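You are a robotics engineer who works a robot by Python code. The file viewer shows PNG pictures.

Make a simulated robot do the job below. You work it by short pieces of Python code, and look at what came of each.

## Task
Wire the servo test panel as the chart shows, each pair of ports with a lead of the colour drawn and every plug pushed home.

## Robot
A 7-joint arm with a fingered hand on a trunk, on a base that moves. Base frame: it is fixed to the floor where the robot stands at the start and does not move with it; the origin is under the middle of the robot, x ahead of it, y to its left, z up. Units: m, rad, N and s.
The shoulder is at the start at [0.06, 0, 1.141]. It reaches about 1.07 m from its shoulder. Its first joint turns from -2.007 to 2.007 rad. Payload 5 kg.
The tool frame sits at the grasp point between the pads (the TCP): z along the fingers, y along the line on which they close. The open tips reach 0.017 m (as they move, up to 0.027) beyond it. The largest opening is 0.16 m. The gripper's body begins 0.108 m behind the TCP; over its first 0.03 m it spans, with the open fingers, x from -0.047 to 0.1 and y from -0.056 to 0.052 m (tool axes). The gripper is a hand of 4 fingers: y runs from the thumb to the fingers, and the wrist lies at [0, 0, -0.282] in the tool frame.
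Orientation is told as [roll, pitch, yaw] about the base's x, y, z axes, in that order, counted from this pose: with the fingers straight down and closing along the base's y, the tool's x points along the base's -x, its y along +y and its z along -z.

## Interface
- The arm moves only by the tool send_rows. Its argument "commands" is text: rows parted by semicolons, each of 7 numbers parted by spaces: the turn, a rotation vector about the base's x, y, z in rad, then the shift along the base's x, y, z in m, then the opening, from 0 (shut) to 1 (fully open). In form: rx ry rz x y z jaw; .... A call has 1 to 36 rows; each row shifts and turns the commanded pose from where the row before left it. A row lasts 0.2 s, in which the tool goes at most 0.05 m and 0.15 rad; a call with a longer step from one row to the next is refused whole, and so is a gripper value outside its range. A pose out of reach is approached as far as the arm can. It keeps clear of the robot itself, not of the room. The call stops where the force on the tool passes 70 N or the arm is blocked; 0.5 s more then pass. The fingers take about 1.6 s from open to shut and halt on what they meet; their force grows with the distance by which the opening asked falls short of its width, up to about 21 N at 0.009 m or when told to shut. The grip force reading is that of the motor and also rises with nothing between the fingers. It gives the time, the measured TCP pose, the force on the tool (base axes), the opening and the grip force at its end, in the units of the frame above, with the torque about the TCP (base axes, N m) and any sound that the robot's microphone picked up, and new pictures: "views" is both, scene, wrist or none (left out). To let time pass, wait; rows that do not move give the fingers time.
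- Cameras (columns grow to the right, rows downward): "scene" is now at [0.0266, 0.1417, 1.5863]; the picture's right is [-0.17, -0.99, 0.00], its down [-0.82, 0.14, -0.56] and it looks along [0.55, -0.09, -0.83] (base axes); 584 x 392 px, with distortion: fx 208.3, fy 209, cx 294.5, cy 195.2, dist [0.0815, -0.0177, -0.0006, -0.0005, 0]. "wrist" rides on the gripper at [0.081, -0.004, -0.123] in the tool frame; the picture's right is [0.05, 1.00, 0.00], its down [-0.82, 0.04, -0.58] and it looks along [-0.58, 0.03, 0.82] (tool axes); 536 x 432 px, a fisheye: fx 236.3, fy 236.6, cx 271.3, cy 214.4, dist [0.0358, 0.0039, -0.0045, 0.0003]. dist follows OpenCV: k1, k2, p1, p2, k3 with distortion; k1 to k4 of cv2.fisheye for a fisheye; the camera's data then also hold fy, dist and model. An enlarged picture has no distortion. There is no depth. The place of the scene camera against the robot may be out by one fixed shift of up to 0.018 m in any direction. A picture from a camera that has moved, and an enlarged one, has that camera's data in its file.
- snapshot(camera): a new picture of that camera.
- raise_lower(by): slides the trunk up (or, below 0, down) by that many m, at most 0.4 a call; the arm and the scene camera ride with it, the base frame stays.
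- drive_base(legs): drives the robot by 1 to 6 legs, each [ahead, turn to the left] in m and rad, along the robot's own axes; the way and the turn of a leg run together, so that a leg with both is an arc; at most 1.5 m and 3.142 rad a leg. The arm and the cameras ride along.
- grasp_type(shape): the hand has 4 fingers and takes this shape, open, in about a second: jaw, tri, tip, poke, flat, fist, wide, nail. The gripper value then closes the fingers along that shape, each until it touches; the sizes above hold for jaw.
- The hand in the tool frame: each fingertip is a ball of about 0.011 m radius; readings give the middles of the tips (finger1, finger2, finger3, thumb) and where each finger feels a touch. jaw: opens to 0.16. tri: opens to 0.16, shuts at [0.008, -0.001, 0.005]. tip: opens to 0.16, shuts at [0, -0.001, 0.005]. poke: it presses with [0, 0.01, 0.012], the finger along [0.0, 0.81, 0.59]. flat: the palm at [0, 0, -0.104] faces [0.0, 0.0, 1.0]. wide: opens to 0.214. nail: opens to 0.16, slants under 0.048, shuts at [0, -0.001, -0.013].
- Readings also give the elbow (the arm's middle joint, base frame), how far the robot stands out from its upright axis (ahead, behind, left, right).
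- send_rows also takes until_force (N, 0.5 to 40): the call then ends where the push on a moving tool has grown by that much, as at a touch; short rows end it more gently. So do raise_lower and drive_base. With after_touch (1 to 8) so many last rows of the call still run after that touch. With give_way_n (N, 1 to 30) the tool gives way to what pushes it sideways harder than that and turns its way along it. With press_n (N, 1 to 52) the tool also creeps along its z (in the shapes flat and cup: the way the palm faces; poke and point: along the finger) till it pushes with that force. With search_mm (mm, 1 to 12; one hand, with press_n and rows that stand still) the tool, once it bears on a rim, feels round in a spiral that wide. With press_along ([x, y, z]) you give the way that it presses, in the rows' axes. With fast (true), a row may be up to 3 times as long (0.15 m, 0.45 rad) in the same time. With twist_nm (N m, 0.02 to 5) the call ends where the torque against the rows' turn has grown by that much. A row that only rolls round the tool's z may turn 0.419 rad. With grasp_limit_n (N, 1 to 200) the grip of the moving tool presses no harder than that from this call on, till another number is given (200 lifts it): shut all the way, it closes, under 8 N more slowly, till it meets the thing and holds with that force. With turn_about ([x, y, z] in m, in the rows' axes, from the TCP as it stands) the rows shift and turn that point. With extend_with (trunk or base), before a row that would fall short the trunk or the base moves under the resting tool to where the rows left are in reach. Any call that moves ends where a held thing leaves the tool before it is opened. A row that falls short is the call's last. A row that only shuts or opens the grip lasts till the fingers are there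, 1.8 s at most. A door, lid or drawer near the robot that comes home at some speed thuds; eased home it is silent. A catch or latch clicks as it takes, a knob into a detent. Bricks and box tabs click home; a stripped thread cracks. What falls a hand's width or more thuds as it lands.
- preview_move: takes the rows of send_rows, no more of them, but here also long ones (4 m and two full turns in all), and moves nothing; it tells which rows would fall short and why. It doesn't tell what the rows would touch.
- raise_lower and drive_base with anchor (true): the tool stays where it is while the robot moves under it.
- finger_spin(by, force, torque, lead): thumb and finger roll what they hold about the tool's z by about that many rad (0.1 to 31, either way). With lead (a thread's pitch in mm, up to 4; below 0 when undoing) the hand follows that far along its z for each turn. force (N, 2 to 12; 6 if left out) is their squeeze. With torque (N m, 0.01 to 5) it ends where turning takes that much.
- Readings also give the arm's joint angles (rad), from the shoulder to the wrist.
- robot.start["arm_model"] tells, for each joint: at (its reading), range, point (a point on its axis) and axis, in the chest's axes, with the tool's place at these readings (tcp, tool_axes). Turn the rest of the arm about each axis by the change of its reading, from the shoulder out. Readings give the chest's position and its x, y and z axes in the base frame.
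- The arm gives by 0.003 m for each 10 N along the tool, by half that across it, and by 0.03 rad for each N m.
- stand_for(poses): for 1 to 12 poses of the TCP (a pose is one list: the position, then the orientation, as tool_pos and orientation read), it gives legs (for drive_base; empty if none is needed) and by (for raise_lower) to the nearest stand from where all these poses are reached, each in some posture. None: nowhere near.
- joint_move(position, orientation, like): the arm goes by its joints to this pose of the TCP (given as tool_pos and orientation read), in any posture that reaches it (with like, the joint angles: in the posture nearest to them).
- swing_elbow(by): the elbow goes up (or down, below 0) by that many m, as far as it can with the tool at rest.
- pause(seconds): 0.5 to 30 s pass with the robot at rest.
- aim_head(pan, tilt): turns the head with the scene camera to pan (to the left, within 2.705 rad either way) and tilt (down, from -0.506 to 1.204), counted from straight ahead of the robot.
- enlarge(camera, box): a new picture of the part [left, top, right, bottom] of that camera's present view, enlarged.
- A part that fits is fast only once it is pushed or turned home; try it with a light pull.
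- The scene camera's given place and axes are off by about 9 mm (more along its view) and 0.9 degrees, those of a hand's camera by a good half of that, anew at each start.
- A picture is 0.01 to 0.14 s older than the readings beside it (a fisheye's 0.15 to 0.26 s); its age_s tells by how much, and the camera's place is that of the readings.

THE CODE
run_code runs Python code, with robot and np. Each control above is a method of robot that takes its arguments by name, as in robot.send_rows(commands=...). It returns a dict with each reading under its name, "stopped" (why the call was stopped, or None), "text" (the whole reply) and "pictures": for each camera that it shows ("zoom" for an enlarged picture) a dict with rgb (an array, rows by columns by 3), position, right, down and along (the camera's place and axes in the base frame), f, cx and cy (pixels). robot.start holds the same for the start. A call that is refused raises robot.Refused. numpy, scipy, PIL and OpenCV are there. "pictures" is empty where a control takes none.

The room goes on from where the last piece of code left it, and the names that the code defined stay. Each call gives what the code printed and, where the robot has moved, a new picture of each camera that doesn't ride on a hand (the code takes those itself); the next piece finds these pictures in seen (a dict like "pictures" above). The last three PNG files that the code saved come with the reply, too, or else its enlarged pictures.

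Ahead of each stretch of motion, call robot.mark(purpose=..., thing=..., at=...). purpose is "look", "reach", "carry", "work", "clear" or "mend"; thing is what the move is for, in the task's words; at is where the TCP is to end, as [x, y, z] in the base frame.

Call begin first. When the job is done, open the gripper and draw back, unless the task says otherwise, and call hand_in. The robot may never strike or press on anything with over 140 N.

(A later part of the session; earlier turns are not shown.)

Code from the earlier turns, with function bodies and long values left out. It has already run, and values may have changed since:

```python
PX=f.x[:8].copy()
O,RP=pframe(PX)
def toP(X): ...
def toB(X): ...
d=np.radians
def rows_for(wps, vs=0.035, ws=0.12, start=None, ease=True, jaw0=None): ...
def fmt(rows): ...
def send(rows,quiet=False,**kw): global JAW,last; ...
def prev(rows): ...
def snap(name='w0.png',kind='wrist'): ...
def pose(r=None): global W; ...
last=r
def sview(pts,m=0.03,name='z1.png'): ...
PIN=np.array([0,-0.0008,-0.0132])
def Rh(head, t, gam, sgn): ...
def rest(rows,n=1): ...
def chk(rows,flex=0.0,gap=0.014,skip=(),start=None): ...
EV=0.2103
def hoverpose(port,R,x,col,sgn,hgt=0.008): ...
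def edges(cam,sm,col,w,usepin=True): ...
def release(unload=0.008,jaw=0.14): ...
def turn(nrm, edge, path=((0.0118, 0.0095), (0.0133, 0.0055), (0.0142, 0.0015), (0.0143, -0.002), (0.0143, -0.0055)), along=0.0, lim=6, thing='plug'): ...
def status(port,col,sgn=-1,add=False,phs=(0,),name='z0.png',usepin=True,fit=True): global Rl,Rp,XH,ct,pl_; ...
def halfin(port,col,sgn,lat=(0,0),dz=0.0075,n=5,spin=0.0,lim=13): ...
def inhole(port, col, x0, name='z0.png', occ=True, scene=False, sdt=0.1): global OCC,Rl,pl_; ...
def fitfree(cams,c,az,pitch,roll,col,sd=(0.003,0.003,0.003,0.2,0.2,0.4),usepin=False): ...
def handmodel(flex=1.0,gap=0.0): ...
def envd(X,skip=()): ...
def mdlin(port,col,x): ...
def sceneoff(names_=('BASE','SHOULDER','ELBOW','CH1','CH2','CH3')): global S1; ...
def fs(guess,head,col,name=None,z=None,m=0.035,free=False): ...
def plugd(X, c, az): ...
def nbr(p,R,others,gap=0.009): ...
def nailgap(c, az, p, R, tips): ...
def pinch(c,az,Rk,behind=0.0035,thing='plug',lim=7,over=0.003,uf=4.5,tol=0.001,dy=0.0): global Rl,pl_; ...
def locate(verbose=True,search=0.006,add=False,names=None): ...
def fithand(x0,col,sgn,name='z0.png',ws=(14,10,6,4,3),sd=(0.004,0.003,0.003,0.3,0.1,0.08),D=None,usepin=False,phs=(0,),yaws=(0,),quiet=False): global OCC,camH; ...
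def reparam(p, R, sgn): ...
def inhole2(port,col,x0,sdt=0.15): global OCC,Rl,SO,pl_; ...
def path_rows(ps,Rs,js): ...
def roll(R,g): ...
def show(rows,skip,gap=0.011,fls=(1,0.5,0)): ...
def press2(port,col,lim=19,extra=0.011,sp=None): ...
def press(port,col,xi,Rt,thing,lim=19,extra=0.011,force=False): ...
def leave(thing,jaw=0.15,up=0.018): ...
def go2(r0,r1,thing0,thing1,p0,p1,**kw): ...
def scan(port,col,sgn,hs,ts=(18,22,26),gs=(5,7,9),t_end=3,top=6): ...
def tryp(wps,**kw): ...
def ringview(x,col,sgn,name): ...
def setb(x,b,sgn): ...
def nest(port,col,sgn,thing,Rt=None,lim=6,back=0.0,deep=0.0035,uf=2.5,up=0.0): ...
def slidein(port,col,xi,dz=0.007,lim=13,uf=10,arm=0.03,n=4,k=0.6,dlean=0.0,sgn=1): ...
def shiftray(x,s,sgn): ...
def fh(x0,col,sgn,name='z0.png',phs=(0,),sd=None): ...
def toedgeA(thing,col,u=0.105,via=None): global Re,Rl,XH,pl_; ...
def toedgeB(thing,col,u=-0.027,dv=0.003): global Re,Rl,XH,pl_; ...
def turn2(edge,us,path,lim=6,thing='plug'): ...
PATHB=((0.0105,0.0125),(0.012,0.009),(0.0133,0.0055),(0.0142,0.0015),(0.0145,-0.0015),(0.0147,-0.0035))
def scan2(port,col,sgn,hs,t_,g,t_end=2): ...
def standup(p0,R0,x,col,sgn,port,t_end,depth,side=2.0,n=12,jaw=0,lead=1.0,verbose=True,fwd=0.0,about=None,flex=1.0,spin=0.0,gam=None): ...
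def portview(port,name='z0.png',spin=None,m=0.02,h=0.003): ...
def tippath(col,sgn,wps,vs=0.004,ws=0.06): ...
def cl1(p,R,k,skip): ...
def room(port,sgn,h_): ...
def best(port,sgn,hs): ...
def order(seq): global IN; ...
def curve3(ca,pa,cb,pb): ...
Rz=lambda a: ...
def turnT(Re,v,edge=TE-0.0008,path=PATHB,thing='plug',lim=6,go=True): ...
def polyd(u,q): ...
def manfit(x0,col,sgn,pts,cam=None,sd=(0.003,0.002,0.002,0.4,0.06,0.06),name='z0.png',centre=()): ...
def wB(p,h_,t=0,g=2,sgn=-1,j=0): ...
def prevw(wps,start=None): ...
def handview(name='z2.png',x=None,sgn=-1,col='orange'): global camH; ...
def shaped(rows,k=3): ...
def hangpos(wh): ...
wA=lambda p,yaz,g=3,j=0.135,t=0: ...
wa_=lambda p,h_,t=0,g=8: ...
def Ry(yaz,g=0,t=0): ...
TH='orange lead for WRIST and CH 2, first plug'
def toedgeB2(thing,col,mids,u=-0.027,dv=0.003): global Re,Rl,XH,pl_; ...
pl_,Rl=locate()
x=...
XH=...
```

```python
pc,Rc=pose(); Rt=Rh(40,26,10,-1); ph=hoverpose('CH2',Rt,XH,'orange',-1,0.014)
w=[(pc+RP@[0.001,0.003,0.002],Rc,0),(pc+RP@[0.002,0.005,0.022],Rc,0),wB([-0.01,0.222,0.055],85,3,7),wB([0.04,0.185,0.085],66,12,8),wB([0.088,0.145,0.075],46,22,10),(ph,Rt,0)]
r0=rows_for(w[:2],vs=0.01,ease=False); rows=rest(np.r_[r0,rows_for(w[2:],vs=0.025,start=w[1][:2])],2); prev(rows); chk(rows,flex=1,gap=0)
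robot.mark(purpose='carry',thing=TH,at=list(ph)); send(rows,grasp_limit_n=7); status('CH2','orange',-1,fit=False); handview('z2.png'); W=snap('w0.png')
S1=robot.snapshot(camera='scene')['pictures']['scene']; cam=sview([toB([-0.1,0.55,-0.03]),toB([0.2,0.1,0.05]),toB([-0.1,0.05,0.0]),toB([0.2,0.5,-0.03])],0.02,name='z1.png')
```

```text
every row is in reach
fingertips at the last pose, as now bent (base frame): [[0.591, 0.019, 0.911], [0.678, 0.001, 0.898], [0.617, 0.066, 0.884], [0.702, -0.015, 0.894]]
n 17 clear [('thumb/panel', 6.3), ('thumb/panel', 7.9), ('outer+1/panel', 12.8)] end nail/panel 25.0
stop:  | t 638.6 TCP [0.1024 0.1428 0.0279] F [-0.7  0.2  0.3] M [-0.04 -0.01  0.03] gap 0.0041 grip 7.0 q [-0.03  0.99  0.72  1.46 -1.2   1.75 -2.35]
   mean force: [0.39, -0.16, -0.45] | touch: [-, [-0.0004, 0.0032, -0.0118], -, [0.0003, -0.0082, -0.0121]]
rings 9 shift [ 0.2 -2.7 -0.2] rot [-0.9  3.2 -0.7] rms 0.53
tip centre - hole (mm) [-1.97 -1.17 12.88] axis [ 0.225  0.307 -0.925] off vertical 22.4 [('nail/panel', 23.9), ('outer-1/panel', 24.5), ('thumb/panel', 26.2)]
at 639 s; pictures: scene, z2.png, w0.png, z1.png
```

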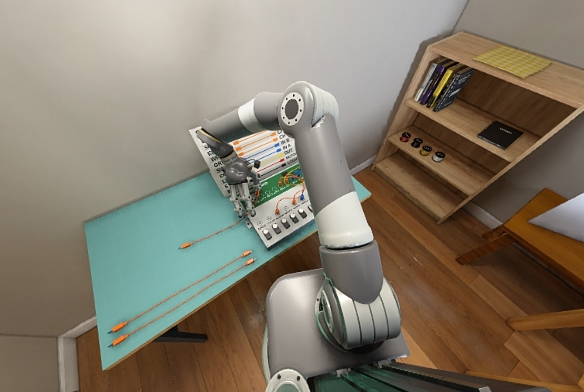

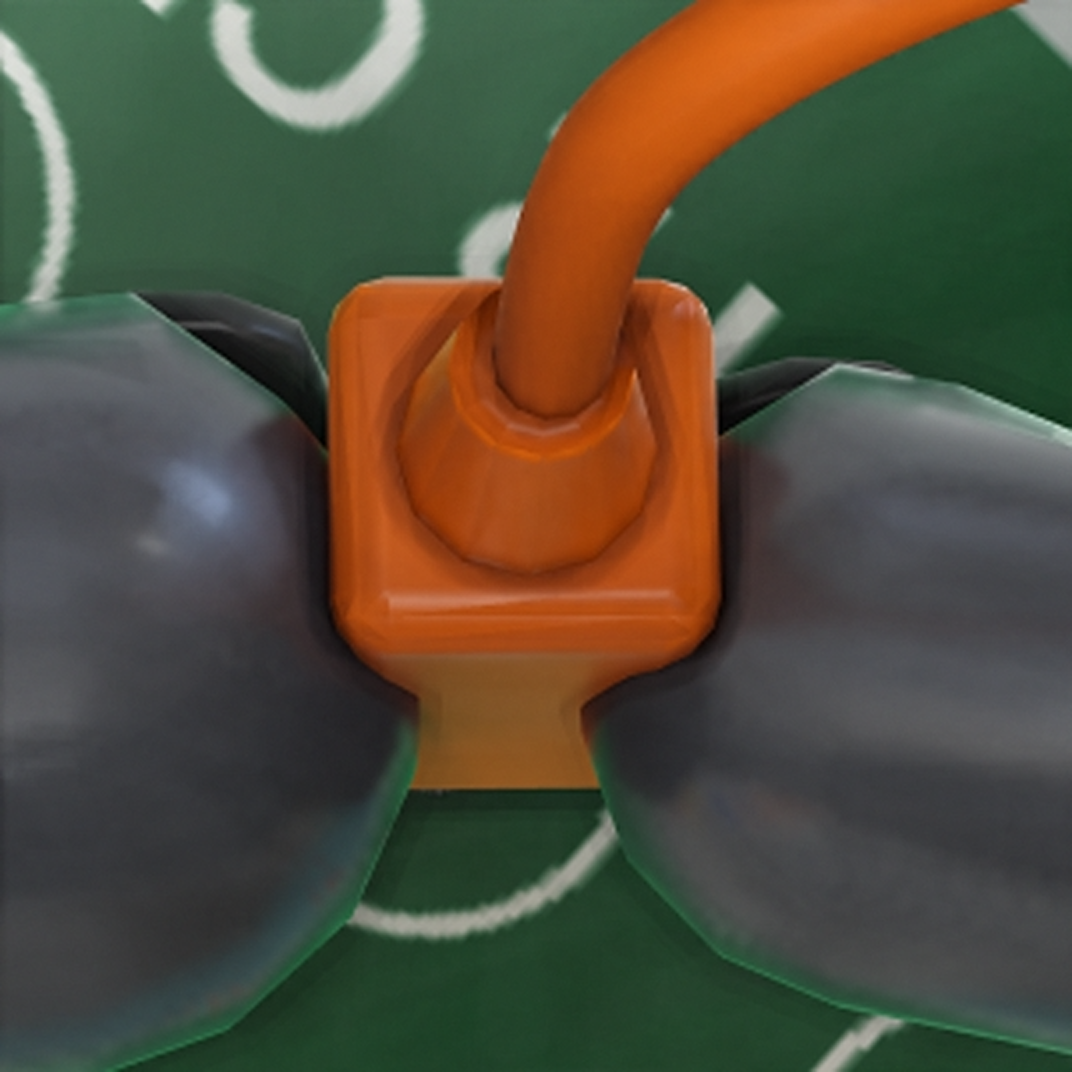

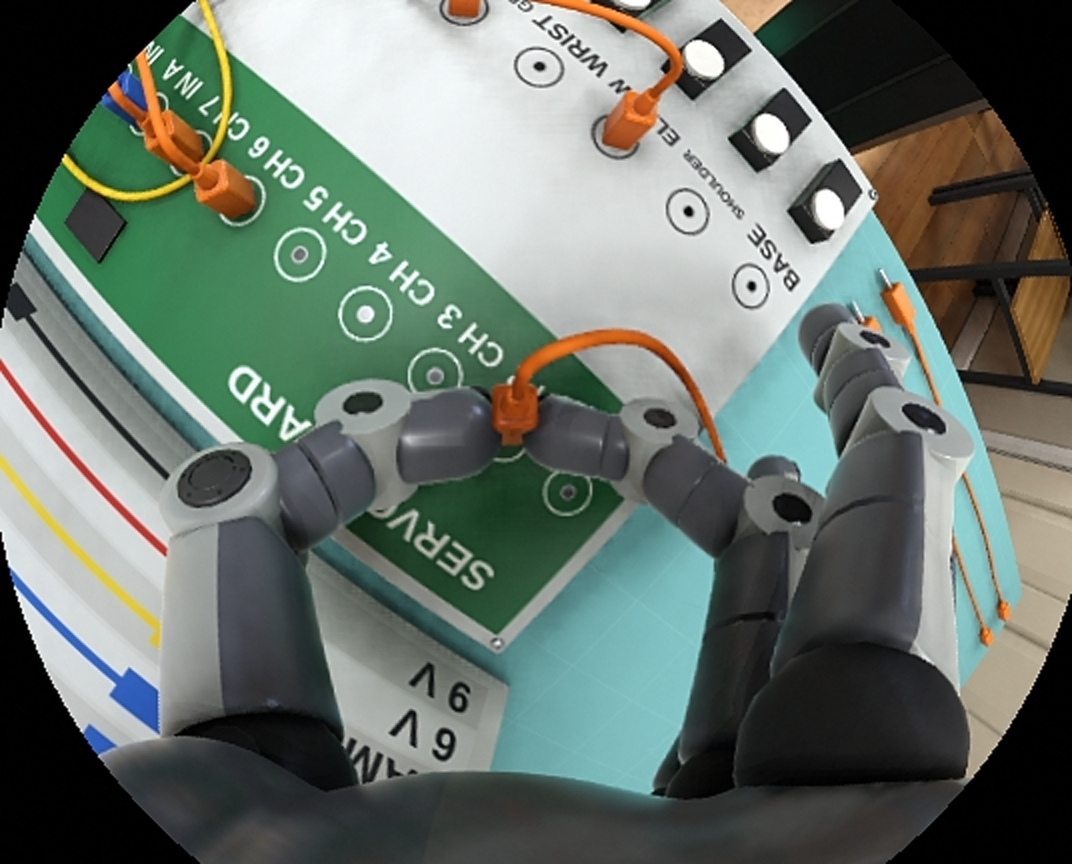

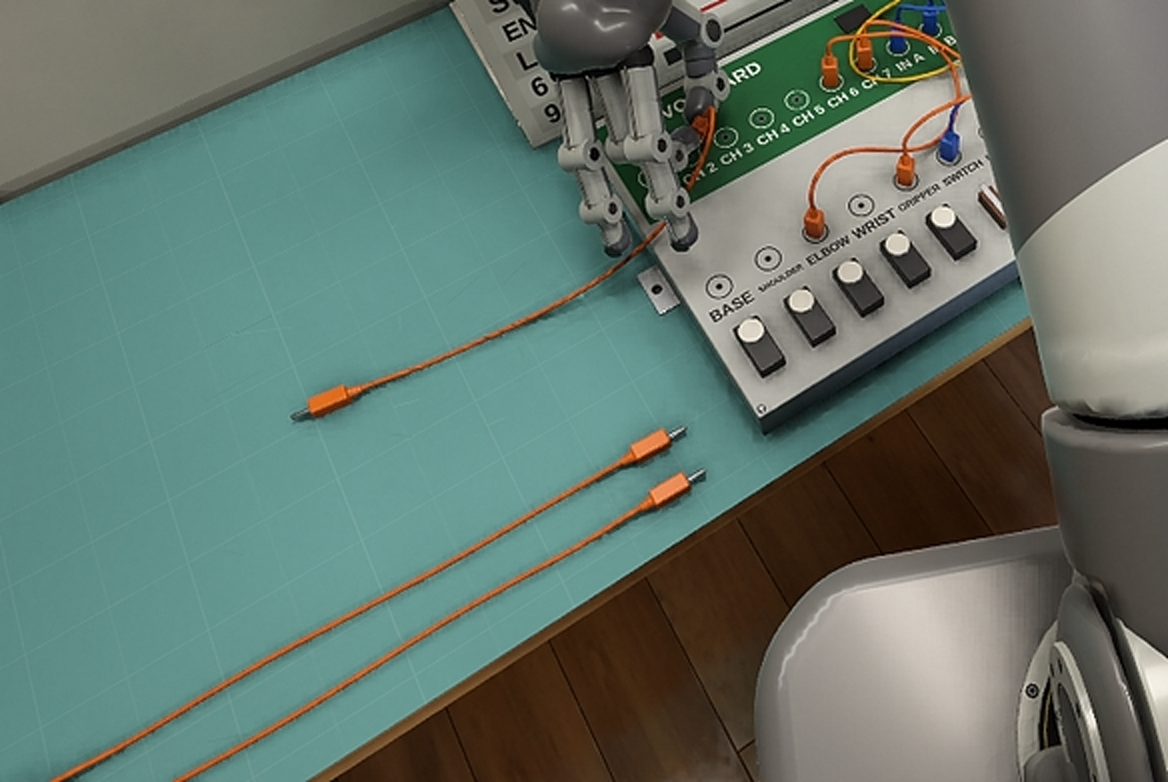

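```python
x=manfit(XH,'orange',-1,[(0,328,380),(0,330,520),(0,717,380),(0,720,520),(0,430,788),(0,580,788),(0,400,276),(0,660,279)],centre=[(-0.021,543,368),(-0.013,529,447)],name='z1.png')
XH=setb(x,min(x[0],0.005)-0.0004,-1); status('CH2','orange',-1,fit=False); nest('CH2','orange',-1,TH,lim=5,uf=2.8); handview('z2.png')
```

```text
in hand: behind 4.7 side -0.9 off 4.4 mm; pivot 41.4 yaw -3.8 roll -3.7 deg [ 1.5 -0.4  0.7  0.4 -0.7 -0.2 -0.8 -1.3  0.1  1.3 -0.1 -0.2  0.4 -0.1
  0.6 -0.   0.  -0.1]
set [ 4.3 -0.9  4.3]
rings 9 shift [ 0.2 -2.7 -0.2] rot [-0.9  3.3 -0.7] rms 0.53
tip centre - hole (mm) [-2.16 -1.38 11.77] axis [ 0.232  0.315 -0.92 ] off vertical 23.0 [('nail/panel', 23.9), ('outer-1/panel', 24.5), ('thumb/panel', 26.2)]
stop: stopped in row 9: the force on the tool changed by as much as was aske | t 640.8 TCP [0.1044 0.1421 0.015 ] F [0.1 0.4 2.1] M [0. 0. 0.] gap 0.0053 grip 5.3 q [-0.04  1.02  0.71  1.45 -1.2   1.73 -2.34]
   touch: [-, [-0.0004, 0.0039, -0.012], -, [-0.0001, -0.0075, -0.0131]]
rings 9 shift [-0.6 -1.7  1. ] rot [ 1.5  1.3 -1. ] rms 0.42
tip centre - hole (mm) [ 0.06 -0.64 -1.59] axis [ 0.234  0.316 -0.92 ] off vertical 23.1 [('nail/panel', 10.6), ('thumb/panel', 13.0), ('outer-1/panel', 15.2)]
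at 641 s; pictures: scene, z1.png, z0.png, z2.png
```

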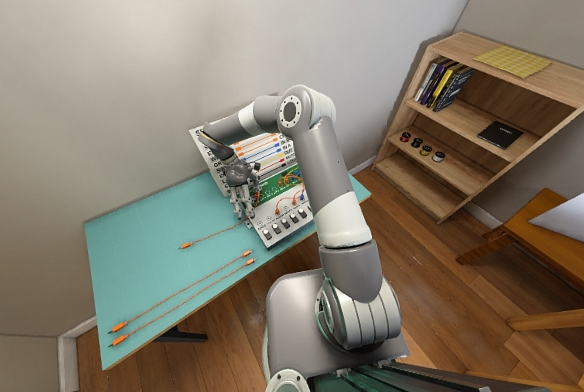

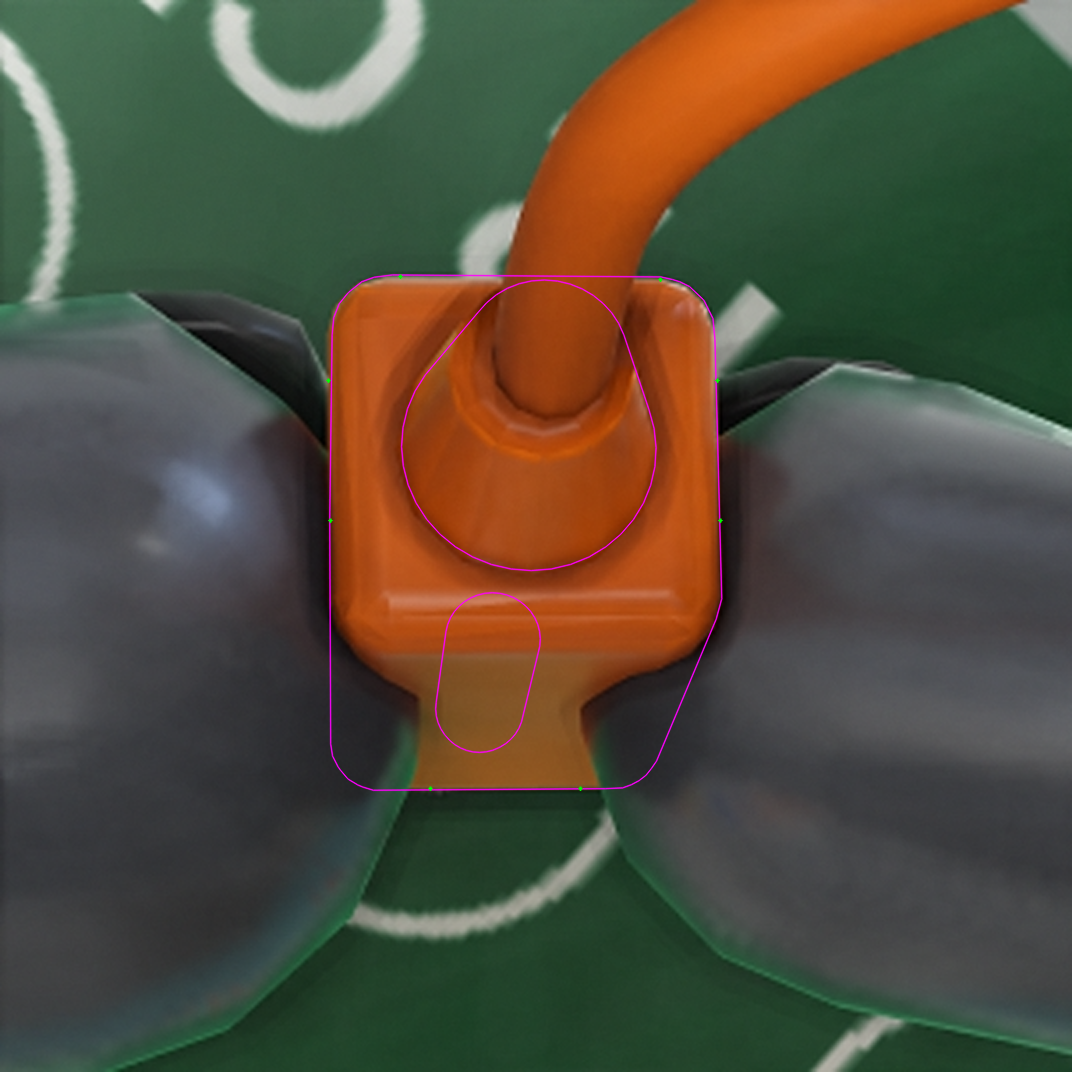

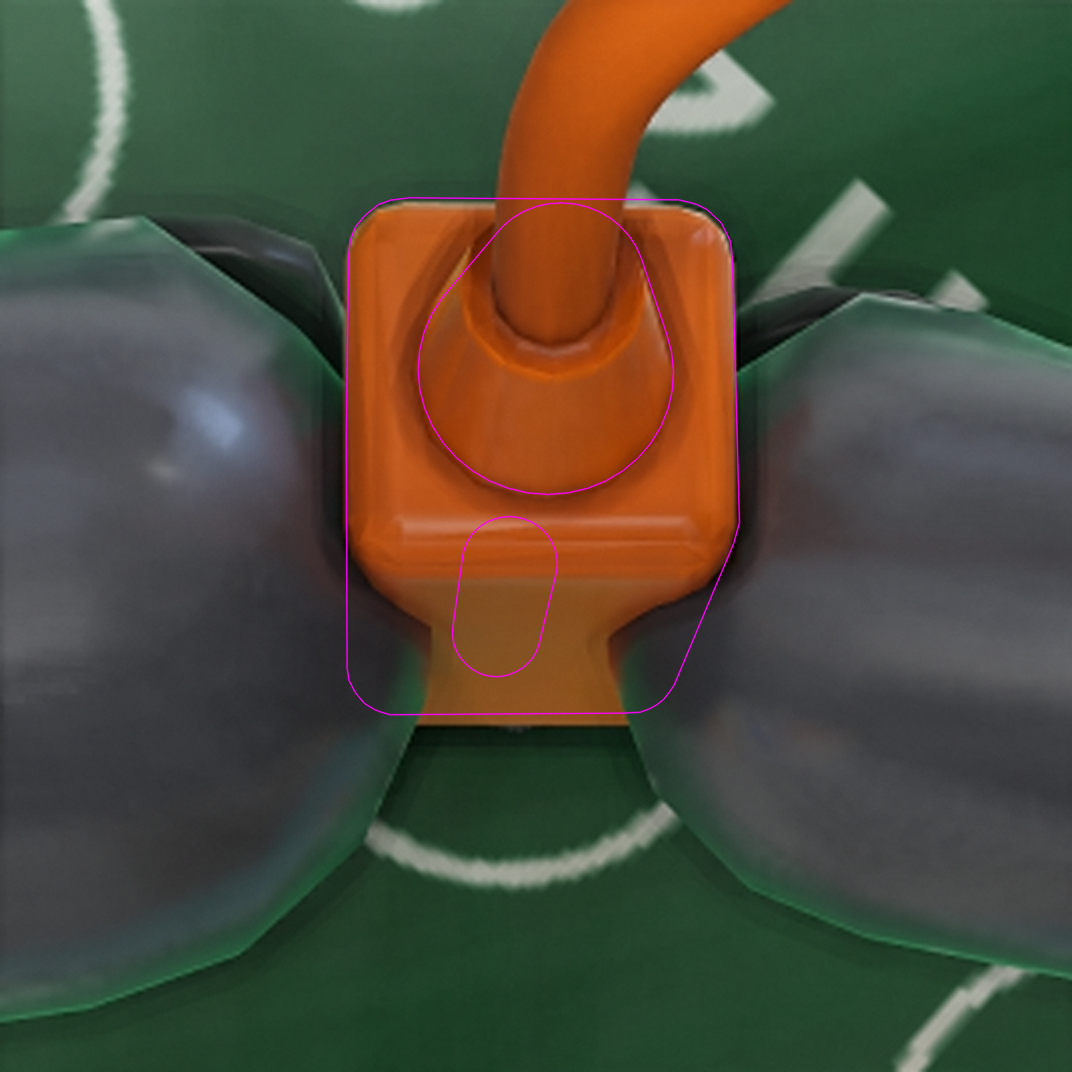

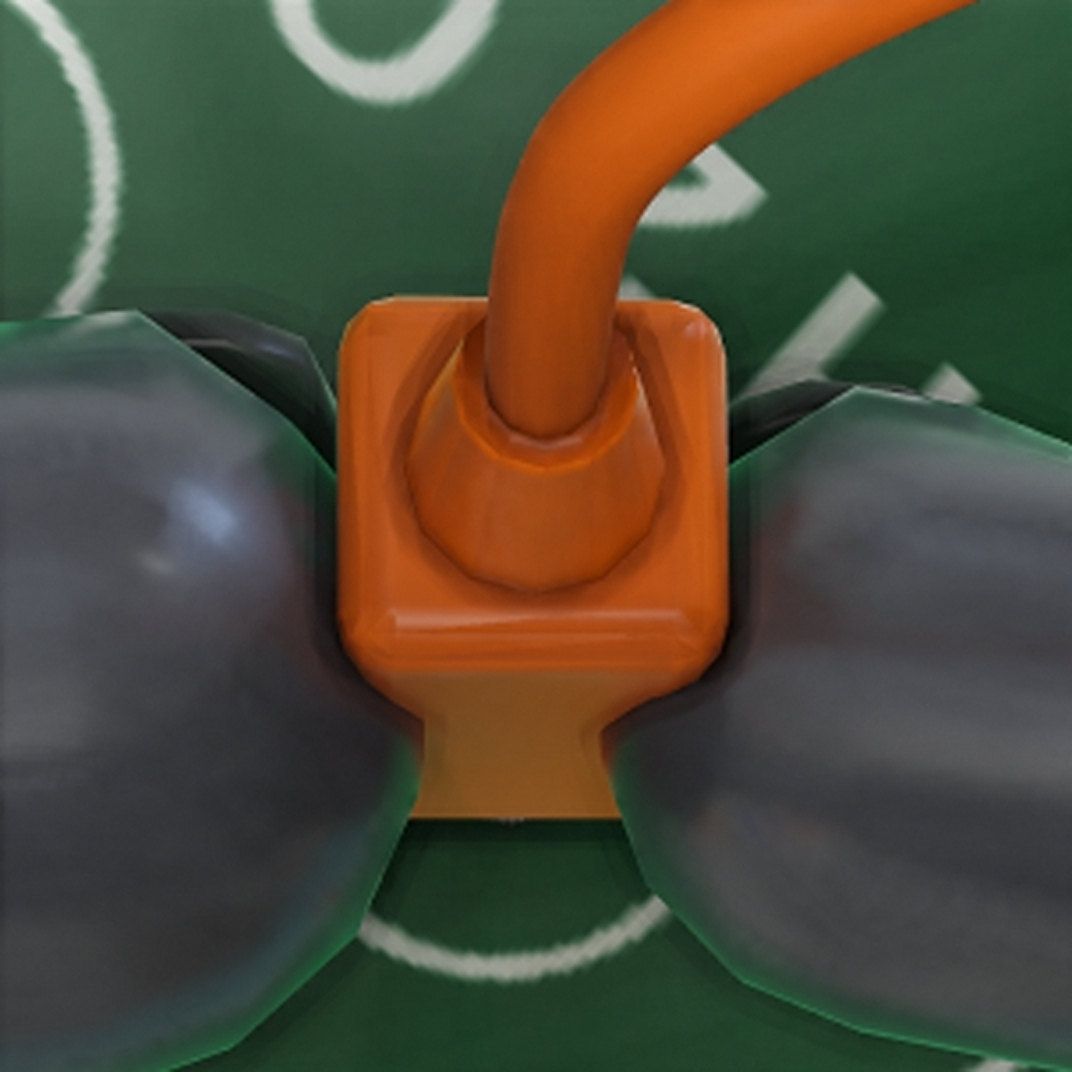

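```python
x=manfit(XH,'orange',-1,[(0,337,400),(0,339,520),(0,727,400),(0,729,520),(0,440,818),(0,600,818),(0,410,295),(0,660,298)],centre=[(-0.021,546,379),(-0.013,536,465)],name='z2.png')
XH=setb(x,x[0]-0.0004,-1); status('CH2','orange',-1,fit=False)
rows,x1=standup(pl_,Rl,XH,'orange',-1,'CH2',2,0.002,gam=5.5,spin=0); t=robot.preview_move(commands=fmt(rows))['text']
if standup.worst>1.5 and t.startswith('every'):
    robot.mark(purpose='work',thing=TH,at=list(standup.end[0])); send(rest(rows,1),grasp_limit_n=5,until_force=7)
    xi=inhole('CH2','orange',[0.0113,PX[3]+d(40),0,0],sdt=0.15)
```

```text
in hand: behind 4.2 side -0.8 off 4.1 mm; pivot 40.3 yaw -2.9 roll -3.4 deg [ 1.4  0.2  0.9  0.7 -0.7 -0.5 -1.1 -1.4 -0.   1.8 -0.  -0.5 -0.   0.
 -0.1 -0.   0.3  0.1]
set [ 3.8 -0.9  4. ]
rings 9 shift [-0.6 -1.7  1. ] rot [ 1.5  1.3 -1. ] rms 0.41
tip centre - hole (mm) [ 0.24  0.08 -0.82] axis [ 0.237  0.338 -0.911] off vertical 24.4 [('nail/panel', 10.6), ('thumb/panel', 13.0), ('outer-1/panel', 15.2)]
pivot by 48 side 1.1 [('nail/panel', 10.6), ('nail/panel', 11.5), ('nail/panel', 12.3), ('nail/panel', 12.9), ('outer+1/panel', 9.2)] roll 5.5 | 5.5 lower: [('outer+1/panel', 3.7), ('nail/panel', 7.7), ('thumb/panel', 9.5)] open [('nail/panel', 7.2)] [('nail/panel', 7.2)]
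stop:  | t 643.7 TCP [0.1172 0.1554 0.0139] F [-1.1  0.8 -1.7] M [ 0.    0.04 -0.01] gap 0.0045 grip 5.3 q [ 0.26  0.9   0.92  1.79 -1.09  1.14 -2.03]
   touch: [-, [0.0007, 0.0037, -0.0107], -, [-0.0001, -0.008, -0.0123]]
CH2 gap 12.76 mm spin 41 tilt u 0.8 v -4.8 deg n 117 score 99 pinch [ 3.2  2.2 26.9]
at 644 s; pictures: scene, z2.png, z0.png
```

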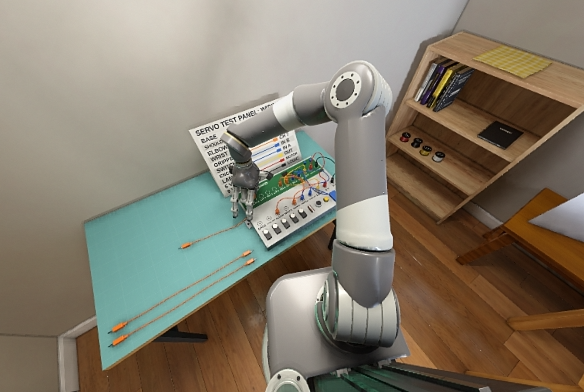

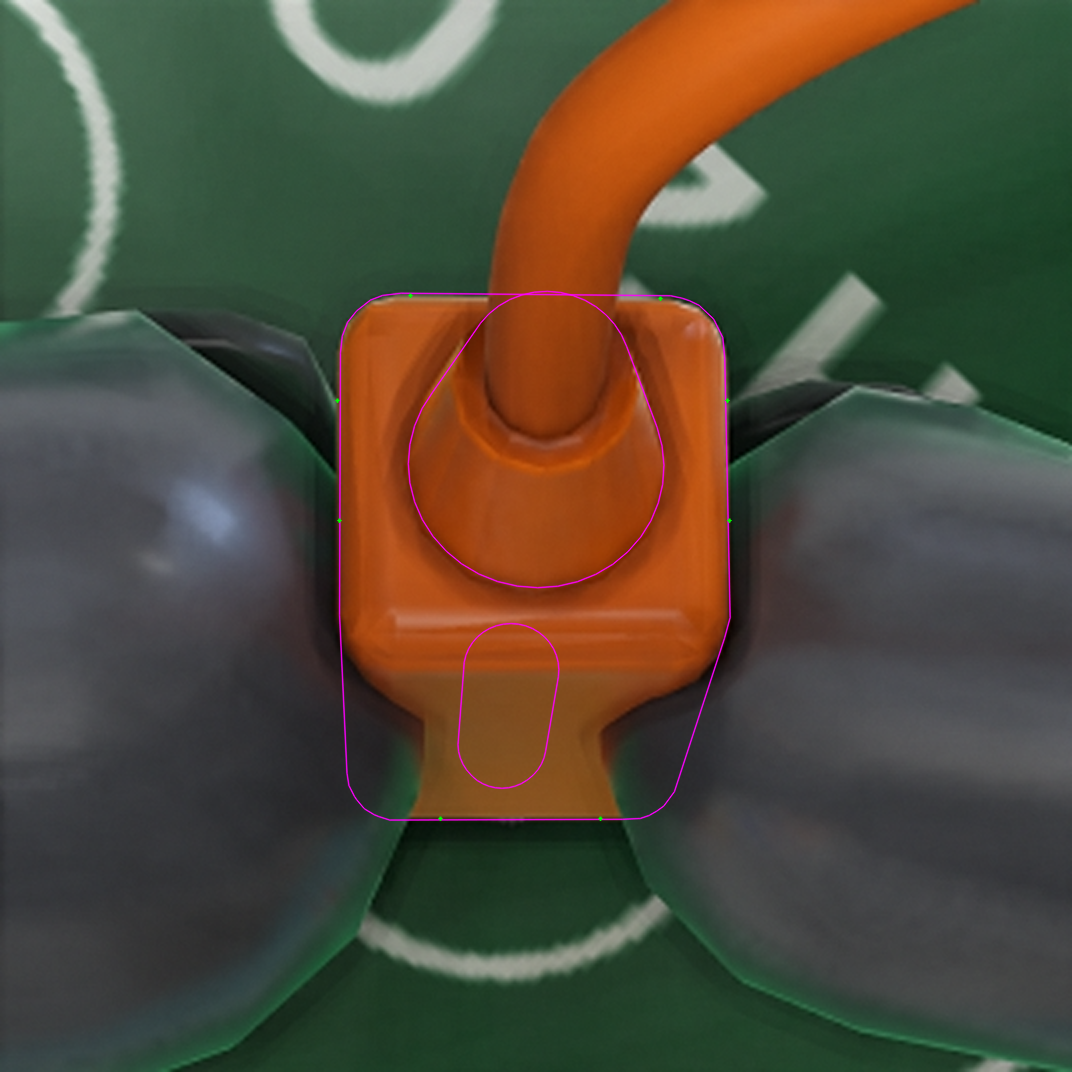

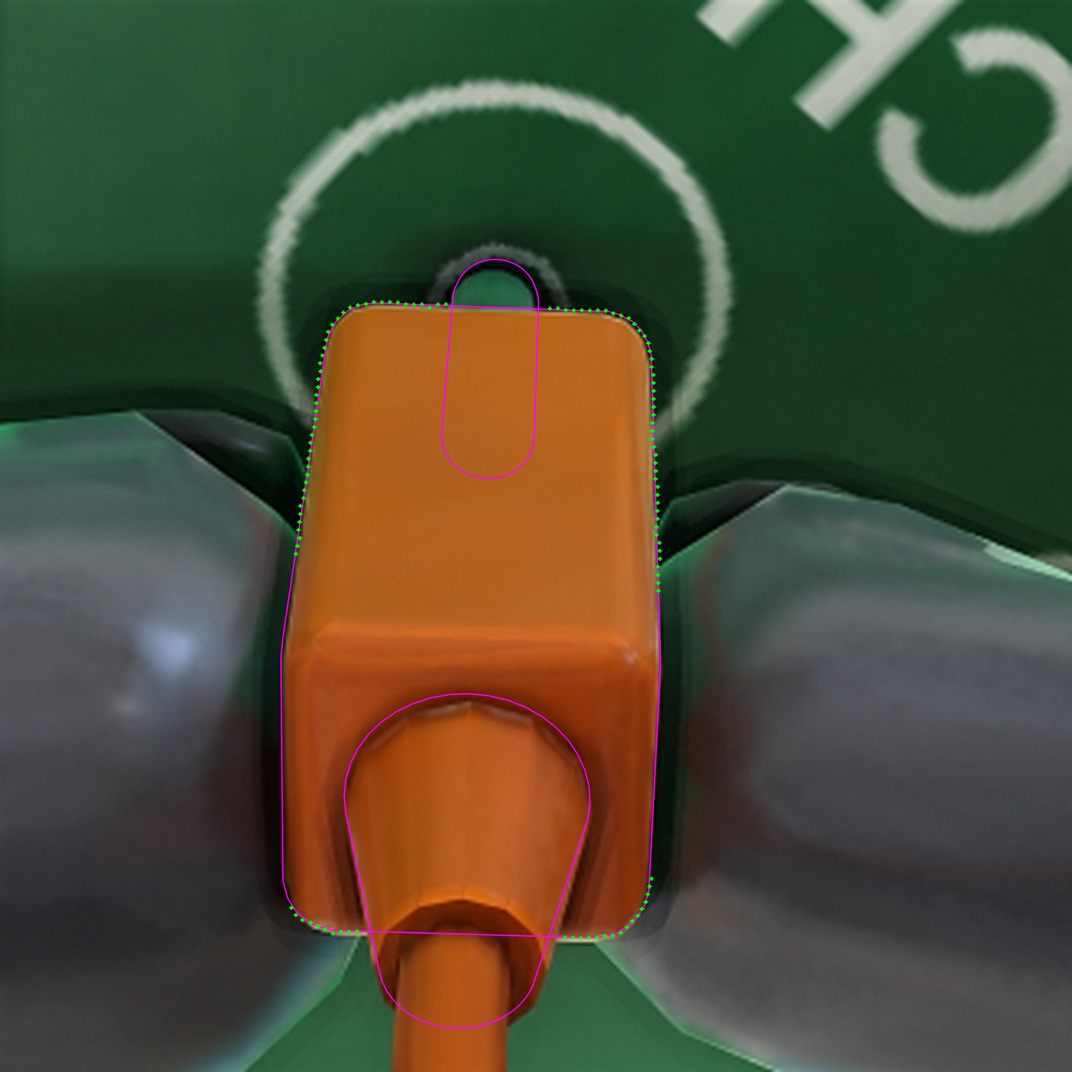

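```python
rows=slidein('CH2','orange',xi,dz=0.0063,sgn=-1,k=0.65,dlean=1); send(rows,grasp_limit_n=13,until_force=10)
xi=inhole('CH2','orange',[0.007,xi[1],0,0],sdt=0.1,name='z2.png')
if xi[0]<0.0079 and np.hypot(*xi[2:])<d(4): x=press('CH2','orange',xi,Rh(40,0,3,-1),TH)
```

```text
n 5 clear [('outer+1/panel', 1.8), ('outer+1/panel', 3.4), ('outer+1/panel', 5.0)] end outer+1/panel 1.8
lean 2.2 -> 1.2
stop:  | t 645.1 TCP [0.1164 0.1563 0.0082] F [ 2.9 -1.7  4.2] M [-0.04 -0.01 -0.02] gap 0.0042 grip 13.5 q [ 0.27  0.9   0.92  1.81 -1.09  1.1  -2.  ]
   touch: [-, [0.0018, 0.0043, -0.0076], -, [0.0038, -0.0094, -0.0046]]
CH2 gap 7.72 mm spin 41 tilt u 2.2 v -1.0 deg n 127 score 109 pinch [ 4.   3.9 21.2]
n 5 clear [('nail/panel', 7.1), ('nail/panel', 14.0), ('nail/panel', 20.9)] end nail/panel 27.1
stop:  | t 646.9 TCP [0.1131 0.1527 0.0275] F [-0.1  0.  -0.6] M [-0.03  0.04 -0.02] gap 0.0214 grip 0.1 q [ 0.3   0.84  0.94  1.85 -1.08  1.08 -1.98]
   mean force: [-0.09, -0.26, 0.08]
CH2 gap 6.53 mm spin 41 tilt u -1.0 v -0.7 deg n 160 score 132 pinch [-0.9  0.2 40.3]
stop: stopped in row 10: the force on the tool changed by as much as was ask | t 650.5 TCP [0.1147 0.1526 0.0202] F [-0.3  0.5  2.7] M [-0.02  0.01 -0.02] gap 0.0025 grip 20.9 q [ 0.3   0.86  0.94  1.85 -1.1   1.08 -1.96]
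   touch: [-, [0.0008, 0.0043, -0.0031], -, [0.001, -0.0073, -0.0024]] | heard: snap
CH2 gap 0.44 mm spin 40 tilt u -0.4 v -0.9 deg n 130 score 100 pinch [ 0.5  0.4 33.2]
['6V', 'MOTOR', '9V', 'LOGIC', 'OUT', 'LAMP', 'INB', 'SWITCH', 'INA', 'ENCODER', 'CH7', 'GRIPPER', 'CH6', 'ELBOW', 'CH2']
at 650 s; pictures: scene, z2.png, z1.png, z0.png
```

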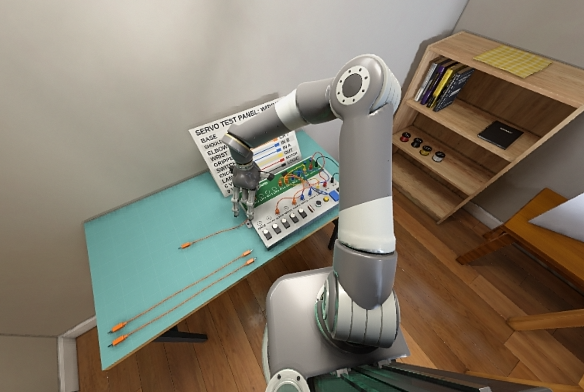

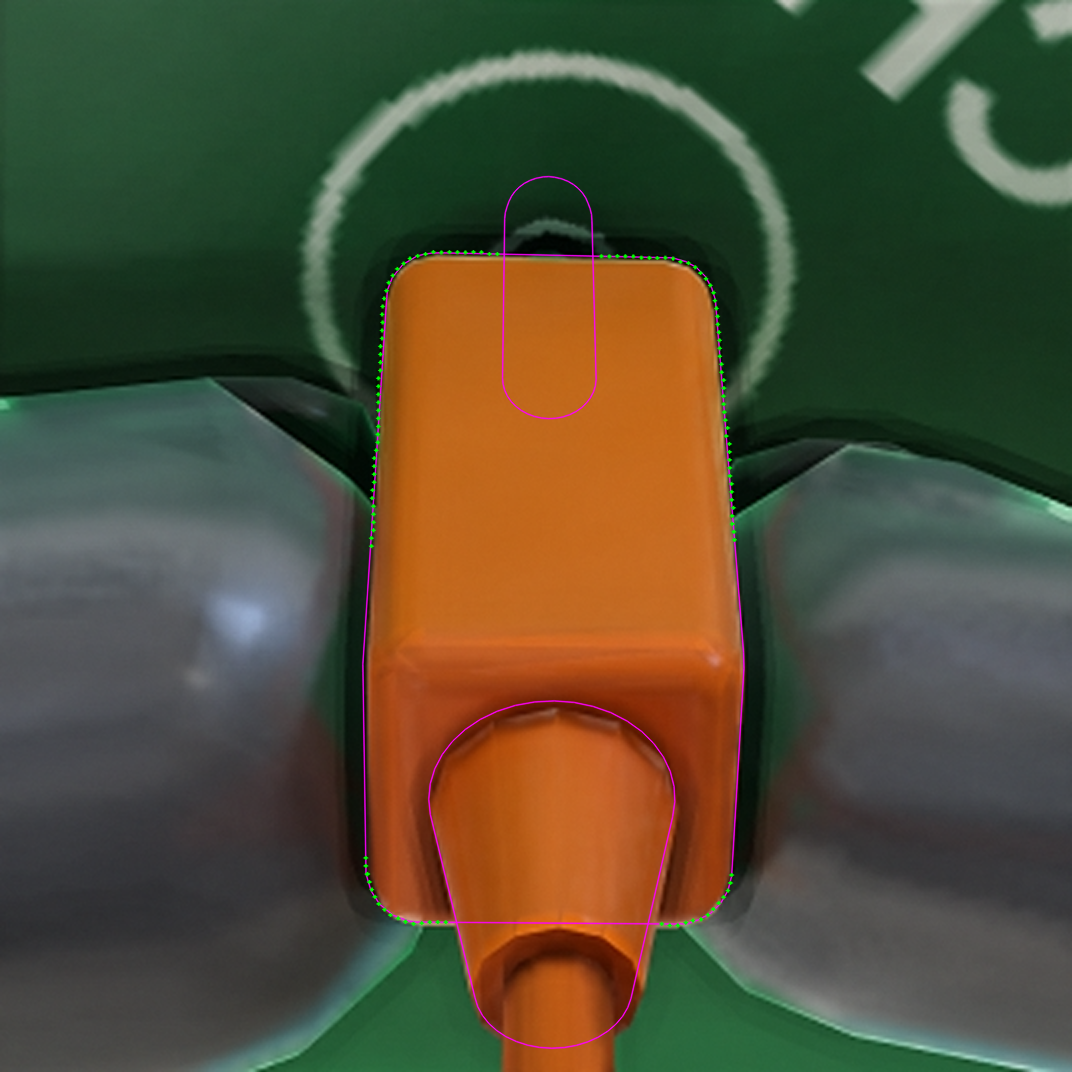

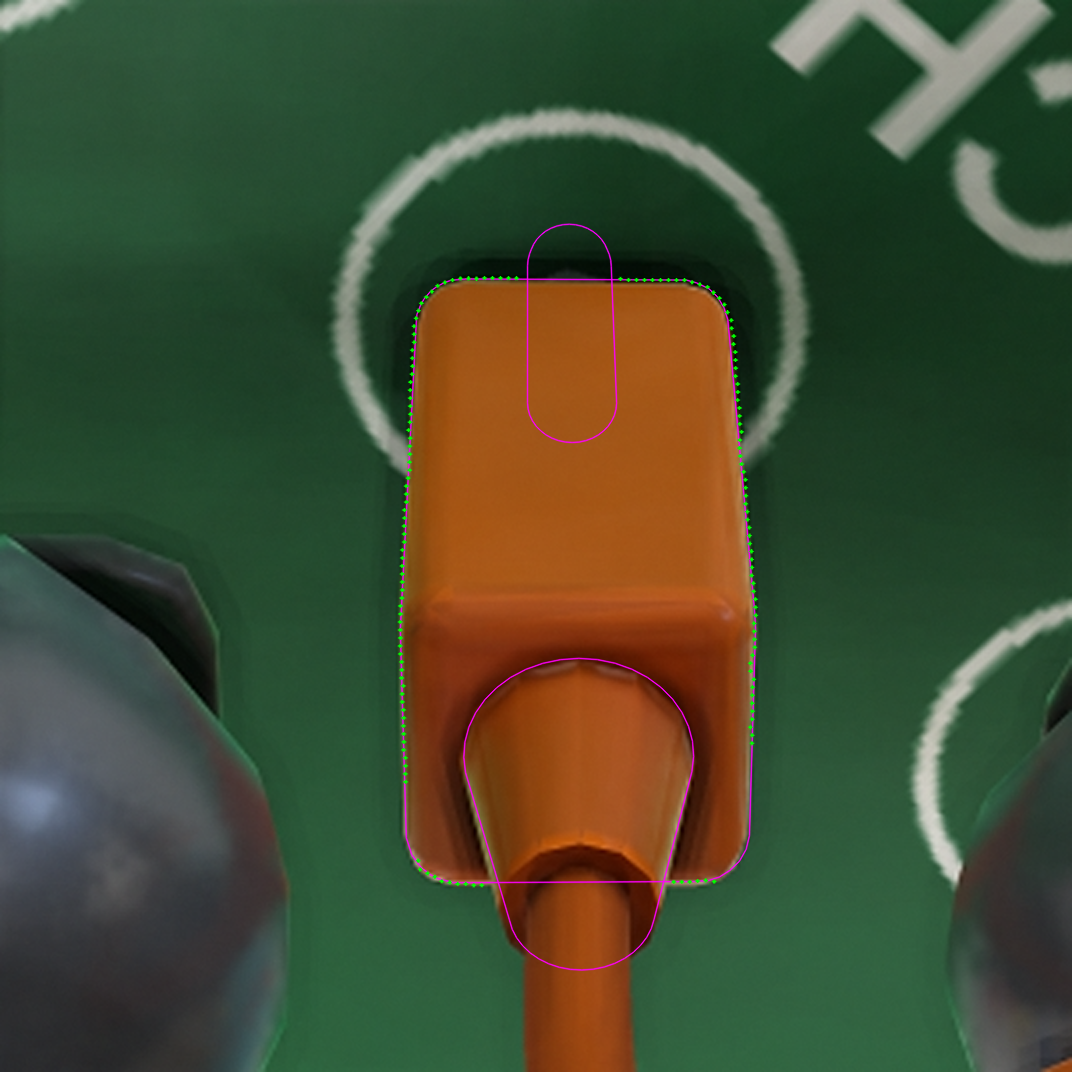

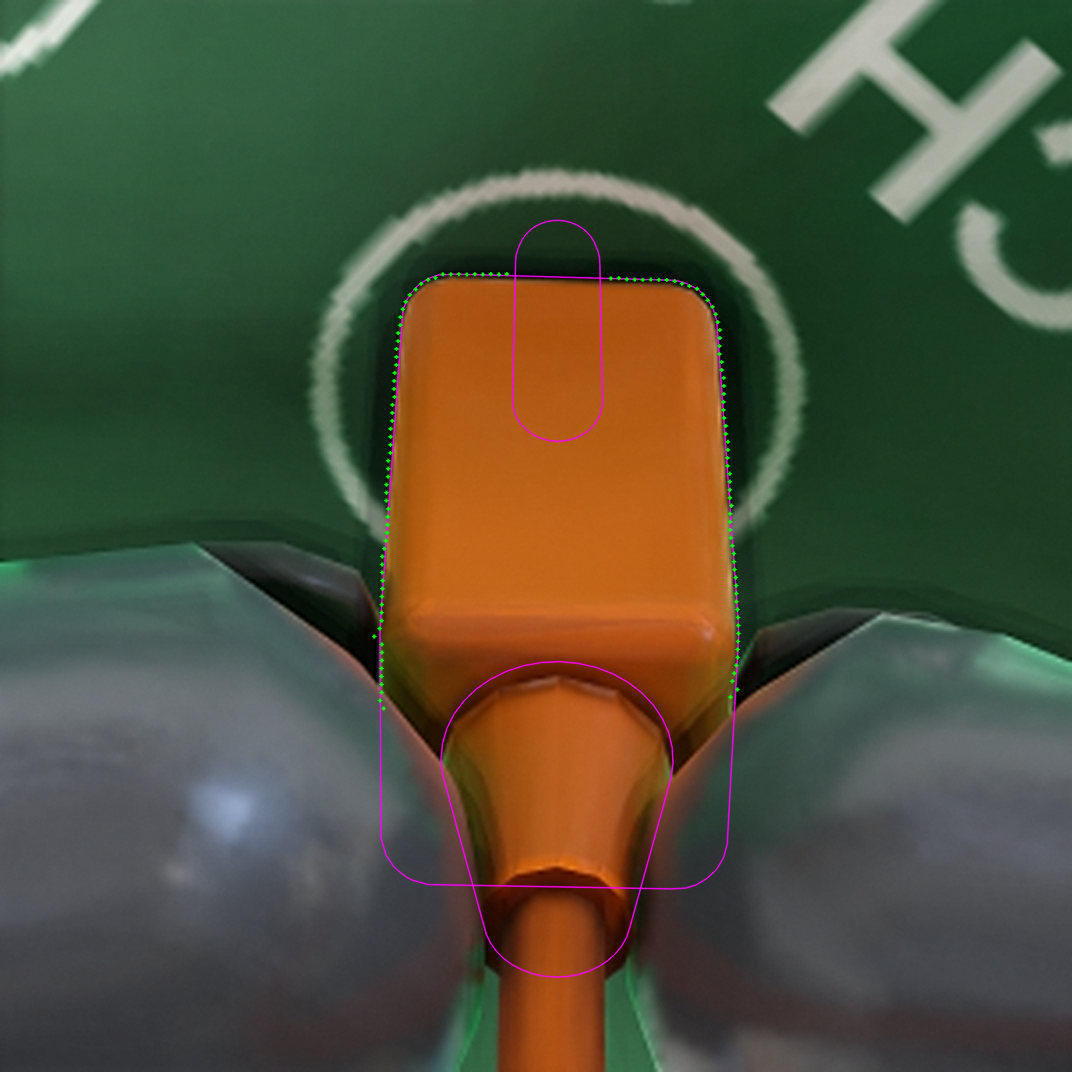

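```python
import inspect
SO=sceneoff(('BASE','SHOULDER','CH3','CH1'))
snap('w0.png')
sview([toB([0.2,0.0,0]),toB([-0.13,0.0,0]),toB([0.2,0.72,-0.036]),toB([-0.13,0.72,-0.036])],0.02,'z1.png')
c,az=fs(toB([0.072,0.475,-0.03]),88,'orange',name='z0.png'); print(toP(c),np.degrees(az-PX[3]))
pc,Rc=pose(); print(toP(pc), last['joints'] if 'joints' in last else last.keys())
```

```text
scene off [-0.7  0.3  0. ] 3
orange at [ 87.3 477.9 -30. ] heading 83.4 pitch -0.0 roll 0.0 n 15 score 15
[ 0.08728527  0.47792934 -0.03      ] 83.36254687654225
[0.11406337 0.15293291 0.02214259] dict_keys(['stopped', 'text', 'time_s', 'tool_pos', 'orientation', 'contact_force', 'moment', 'finger_gap', 'grasp_force', 'shape', 'fingertips', 'touch', 'joint angles', 'elbow', "joints allow a turn about the tool's z of", 'trunk travel left (down, up)', 'robot x, y, heading', 'stands out', 'chest position', 'chest axes', 'head pan, tilt', 'heard', 'stopped in row 10', 'pictures'])
at 650 s; pictures: w0.png, z1.png, z0.png
```

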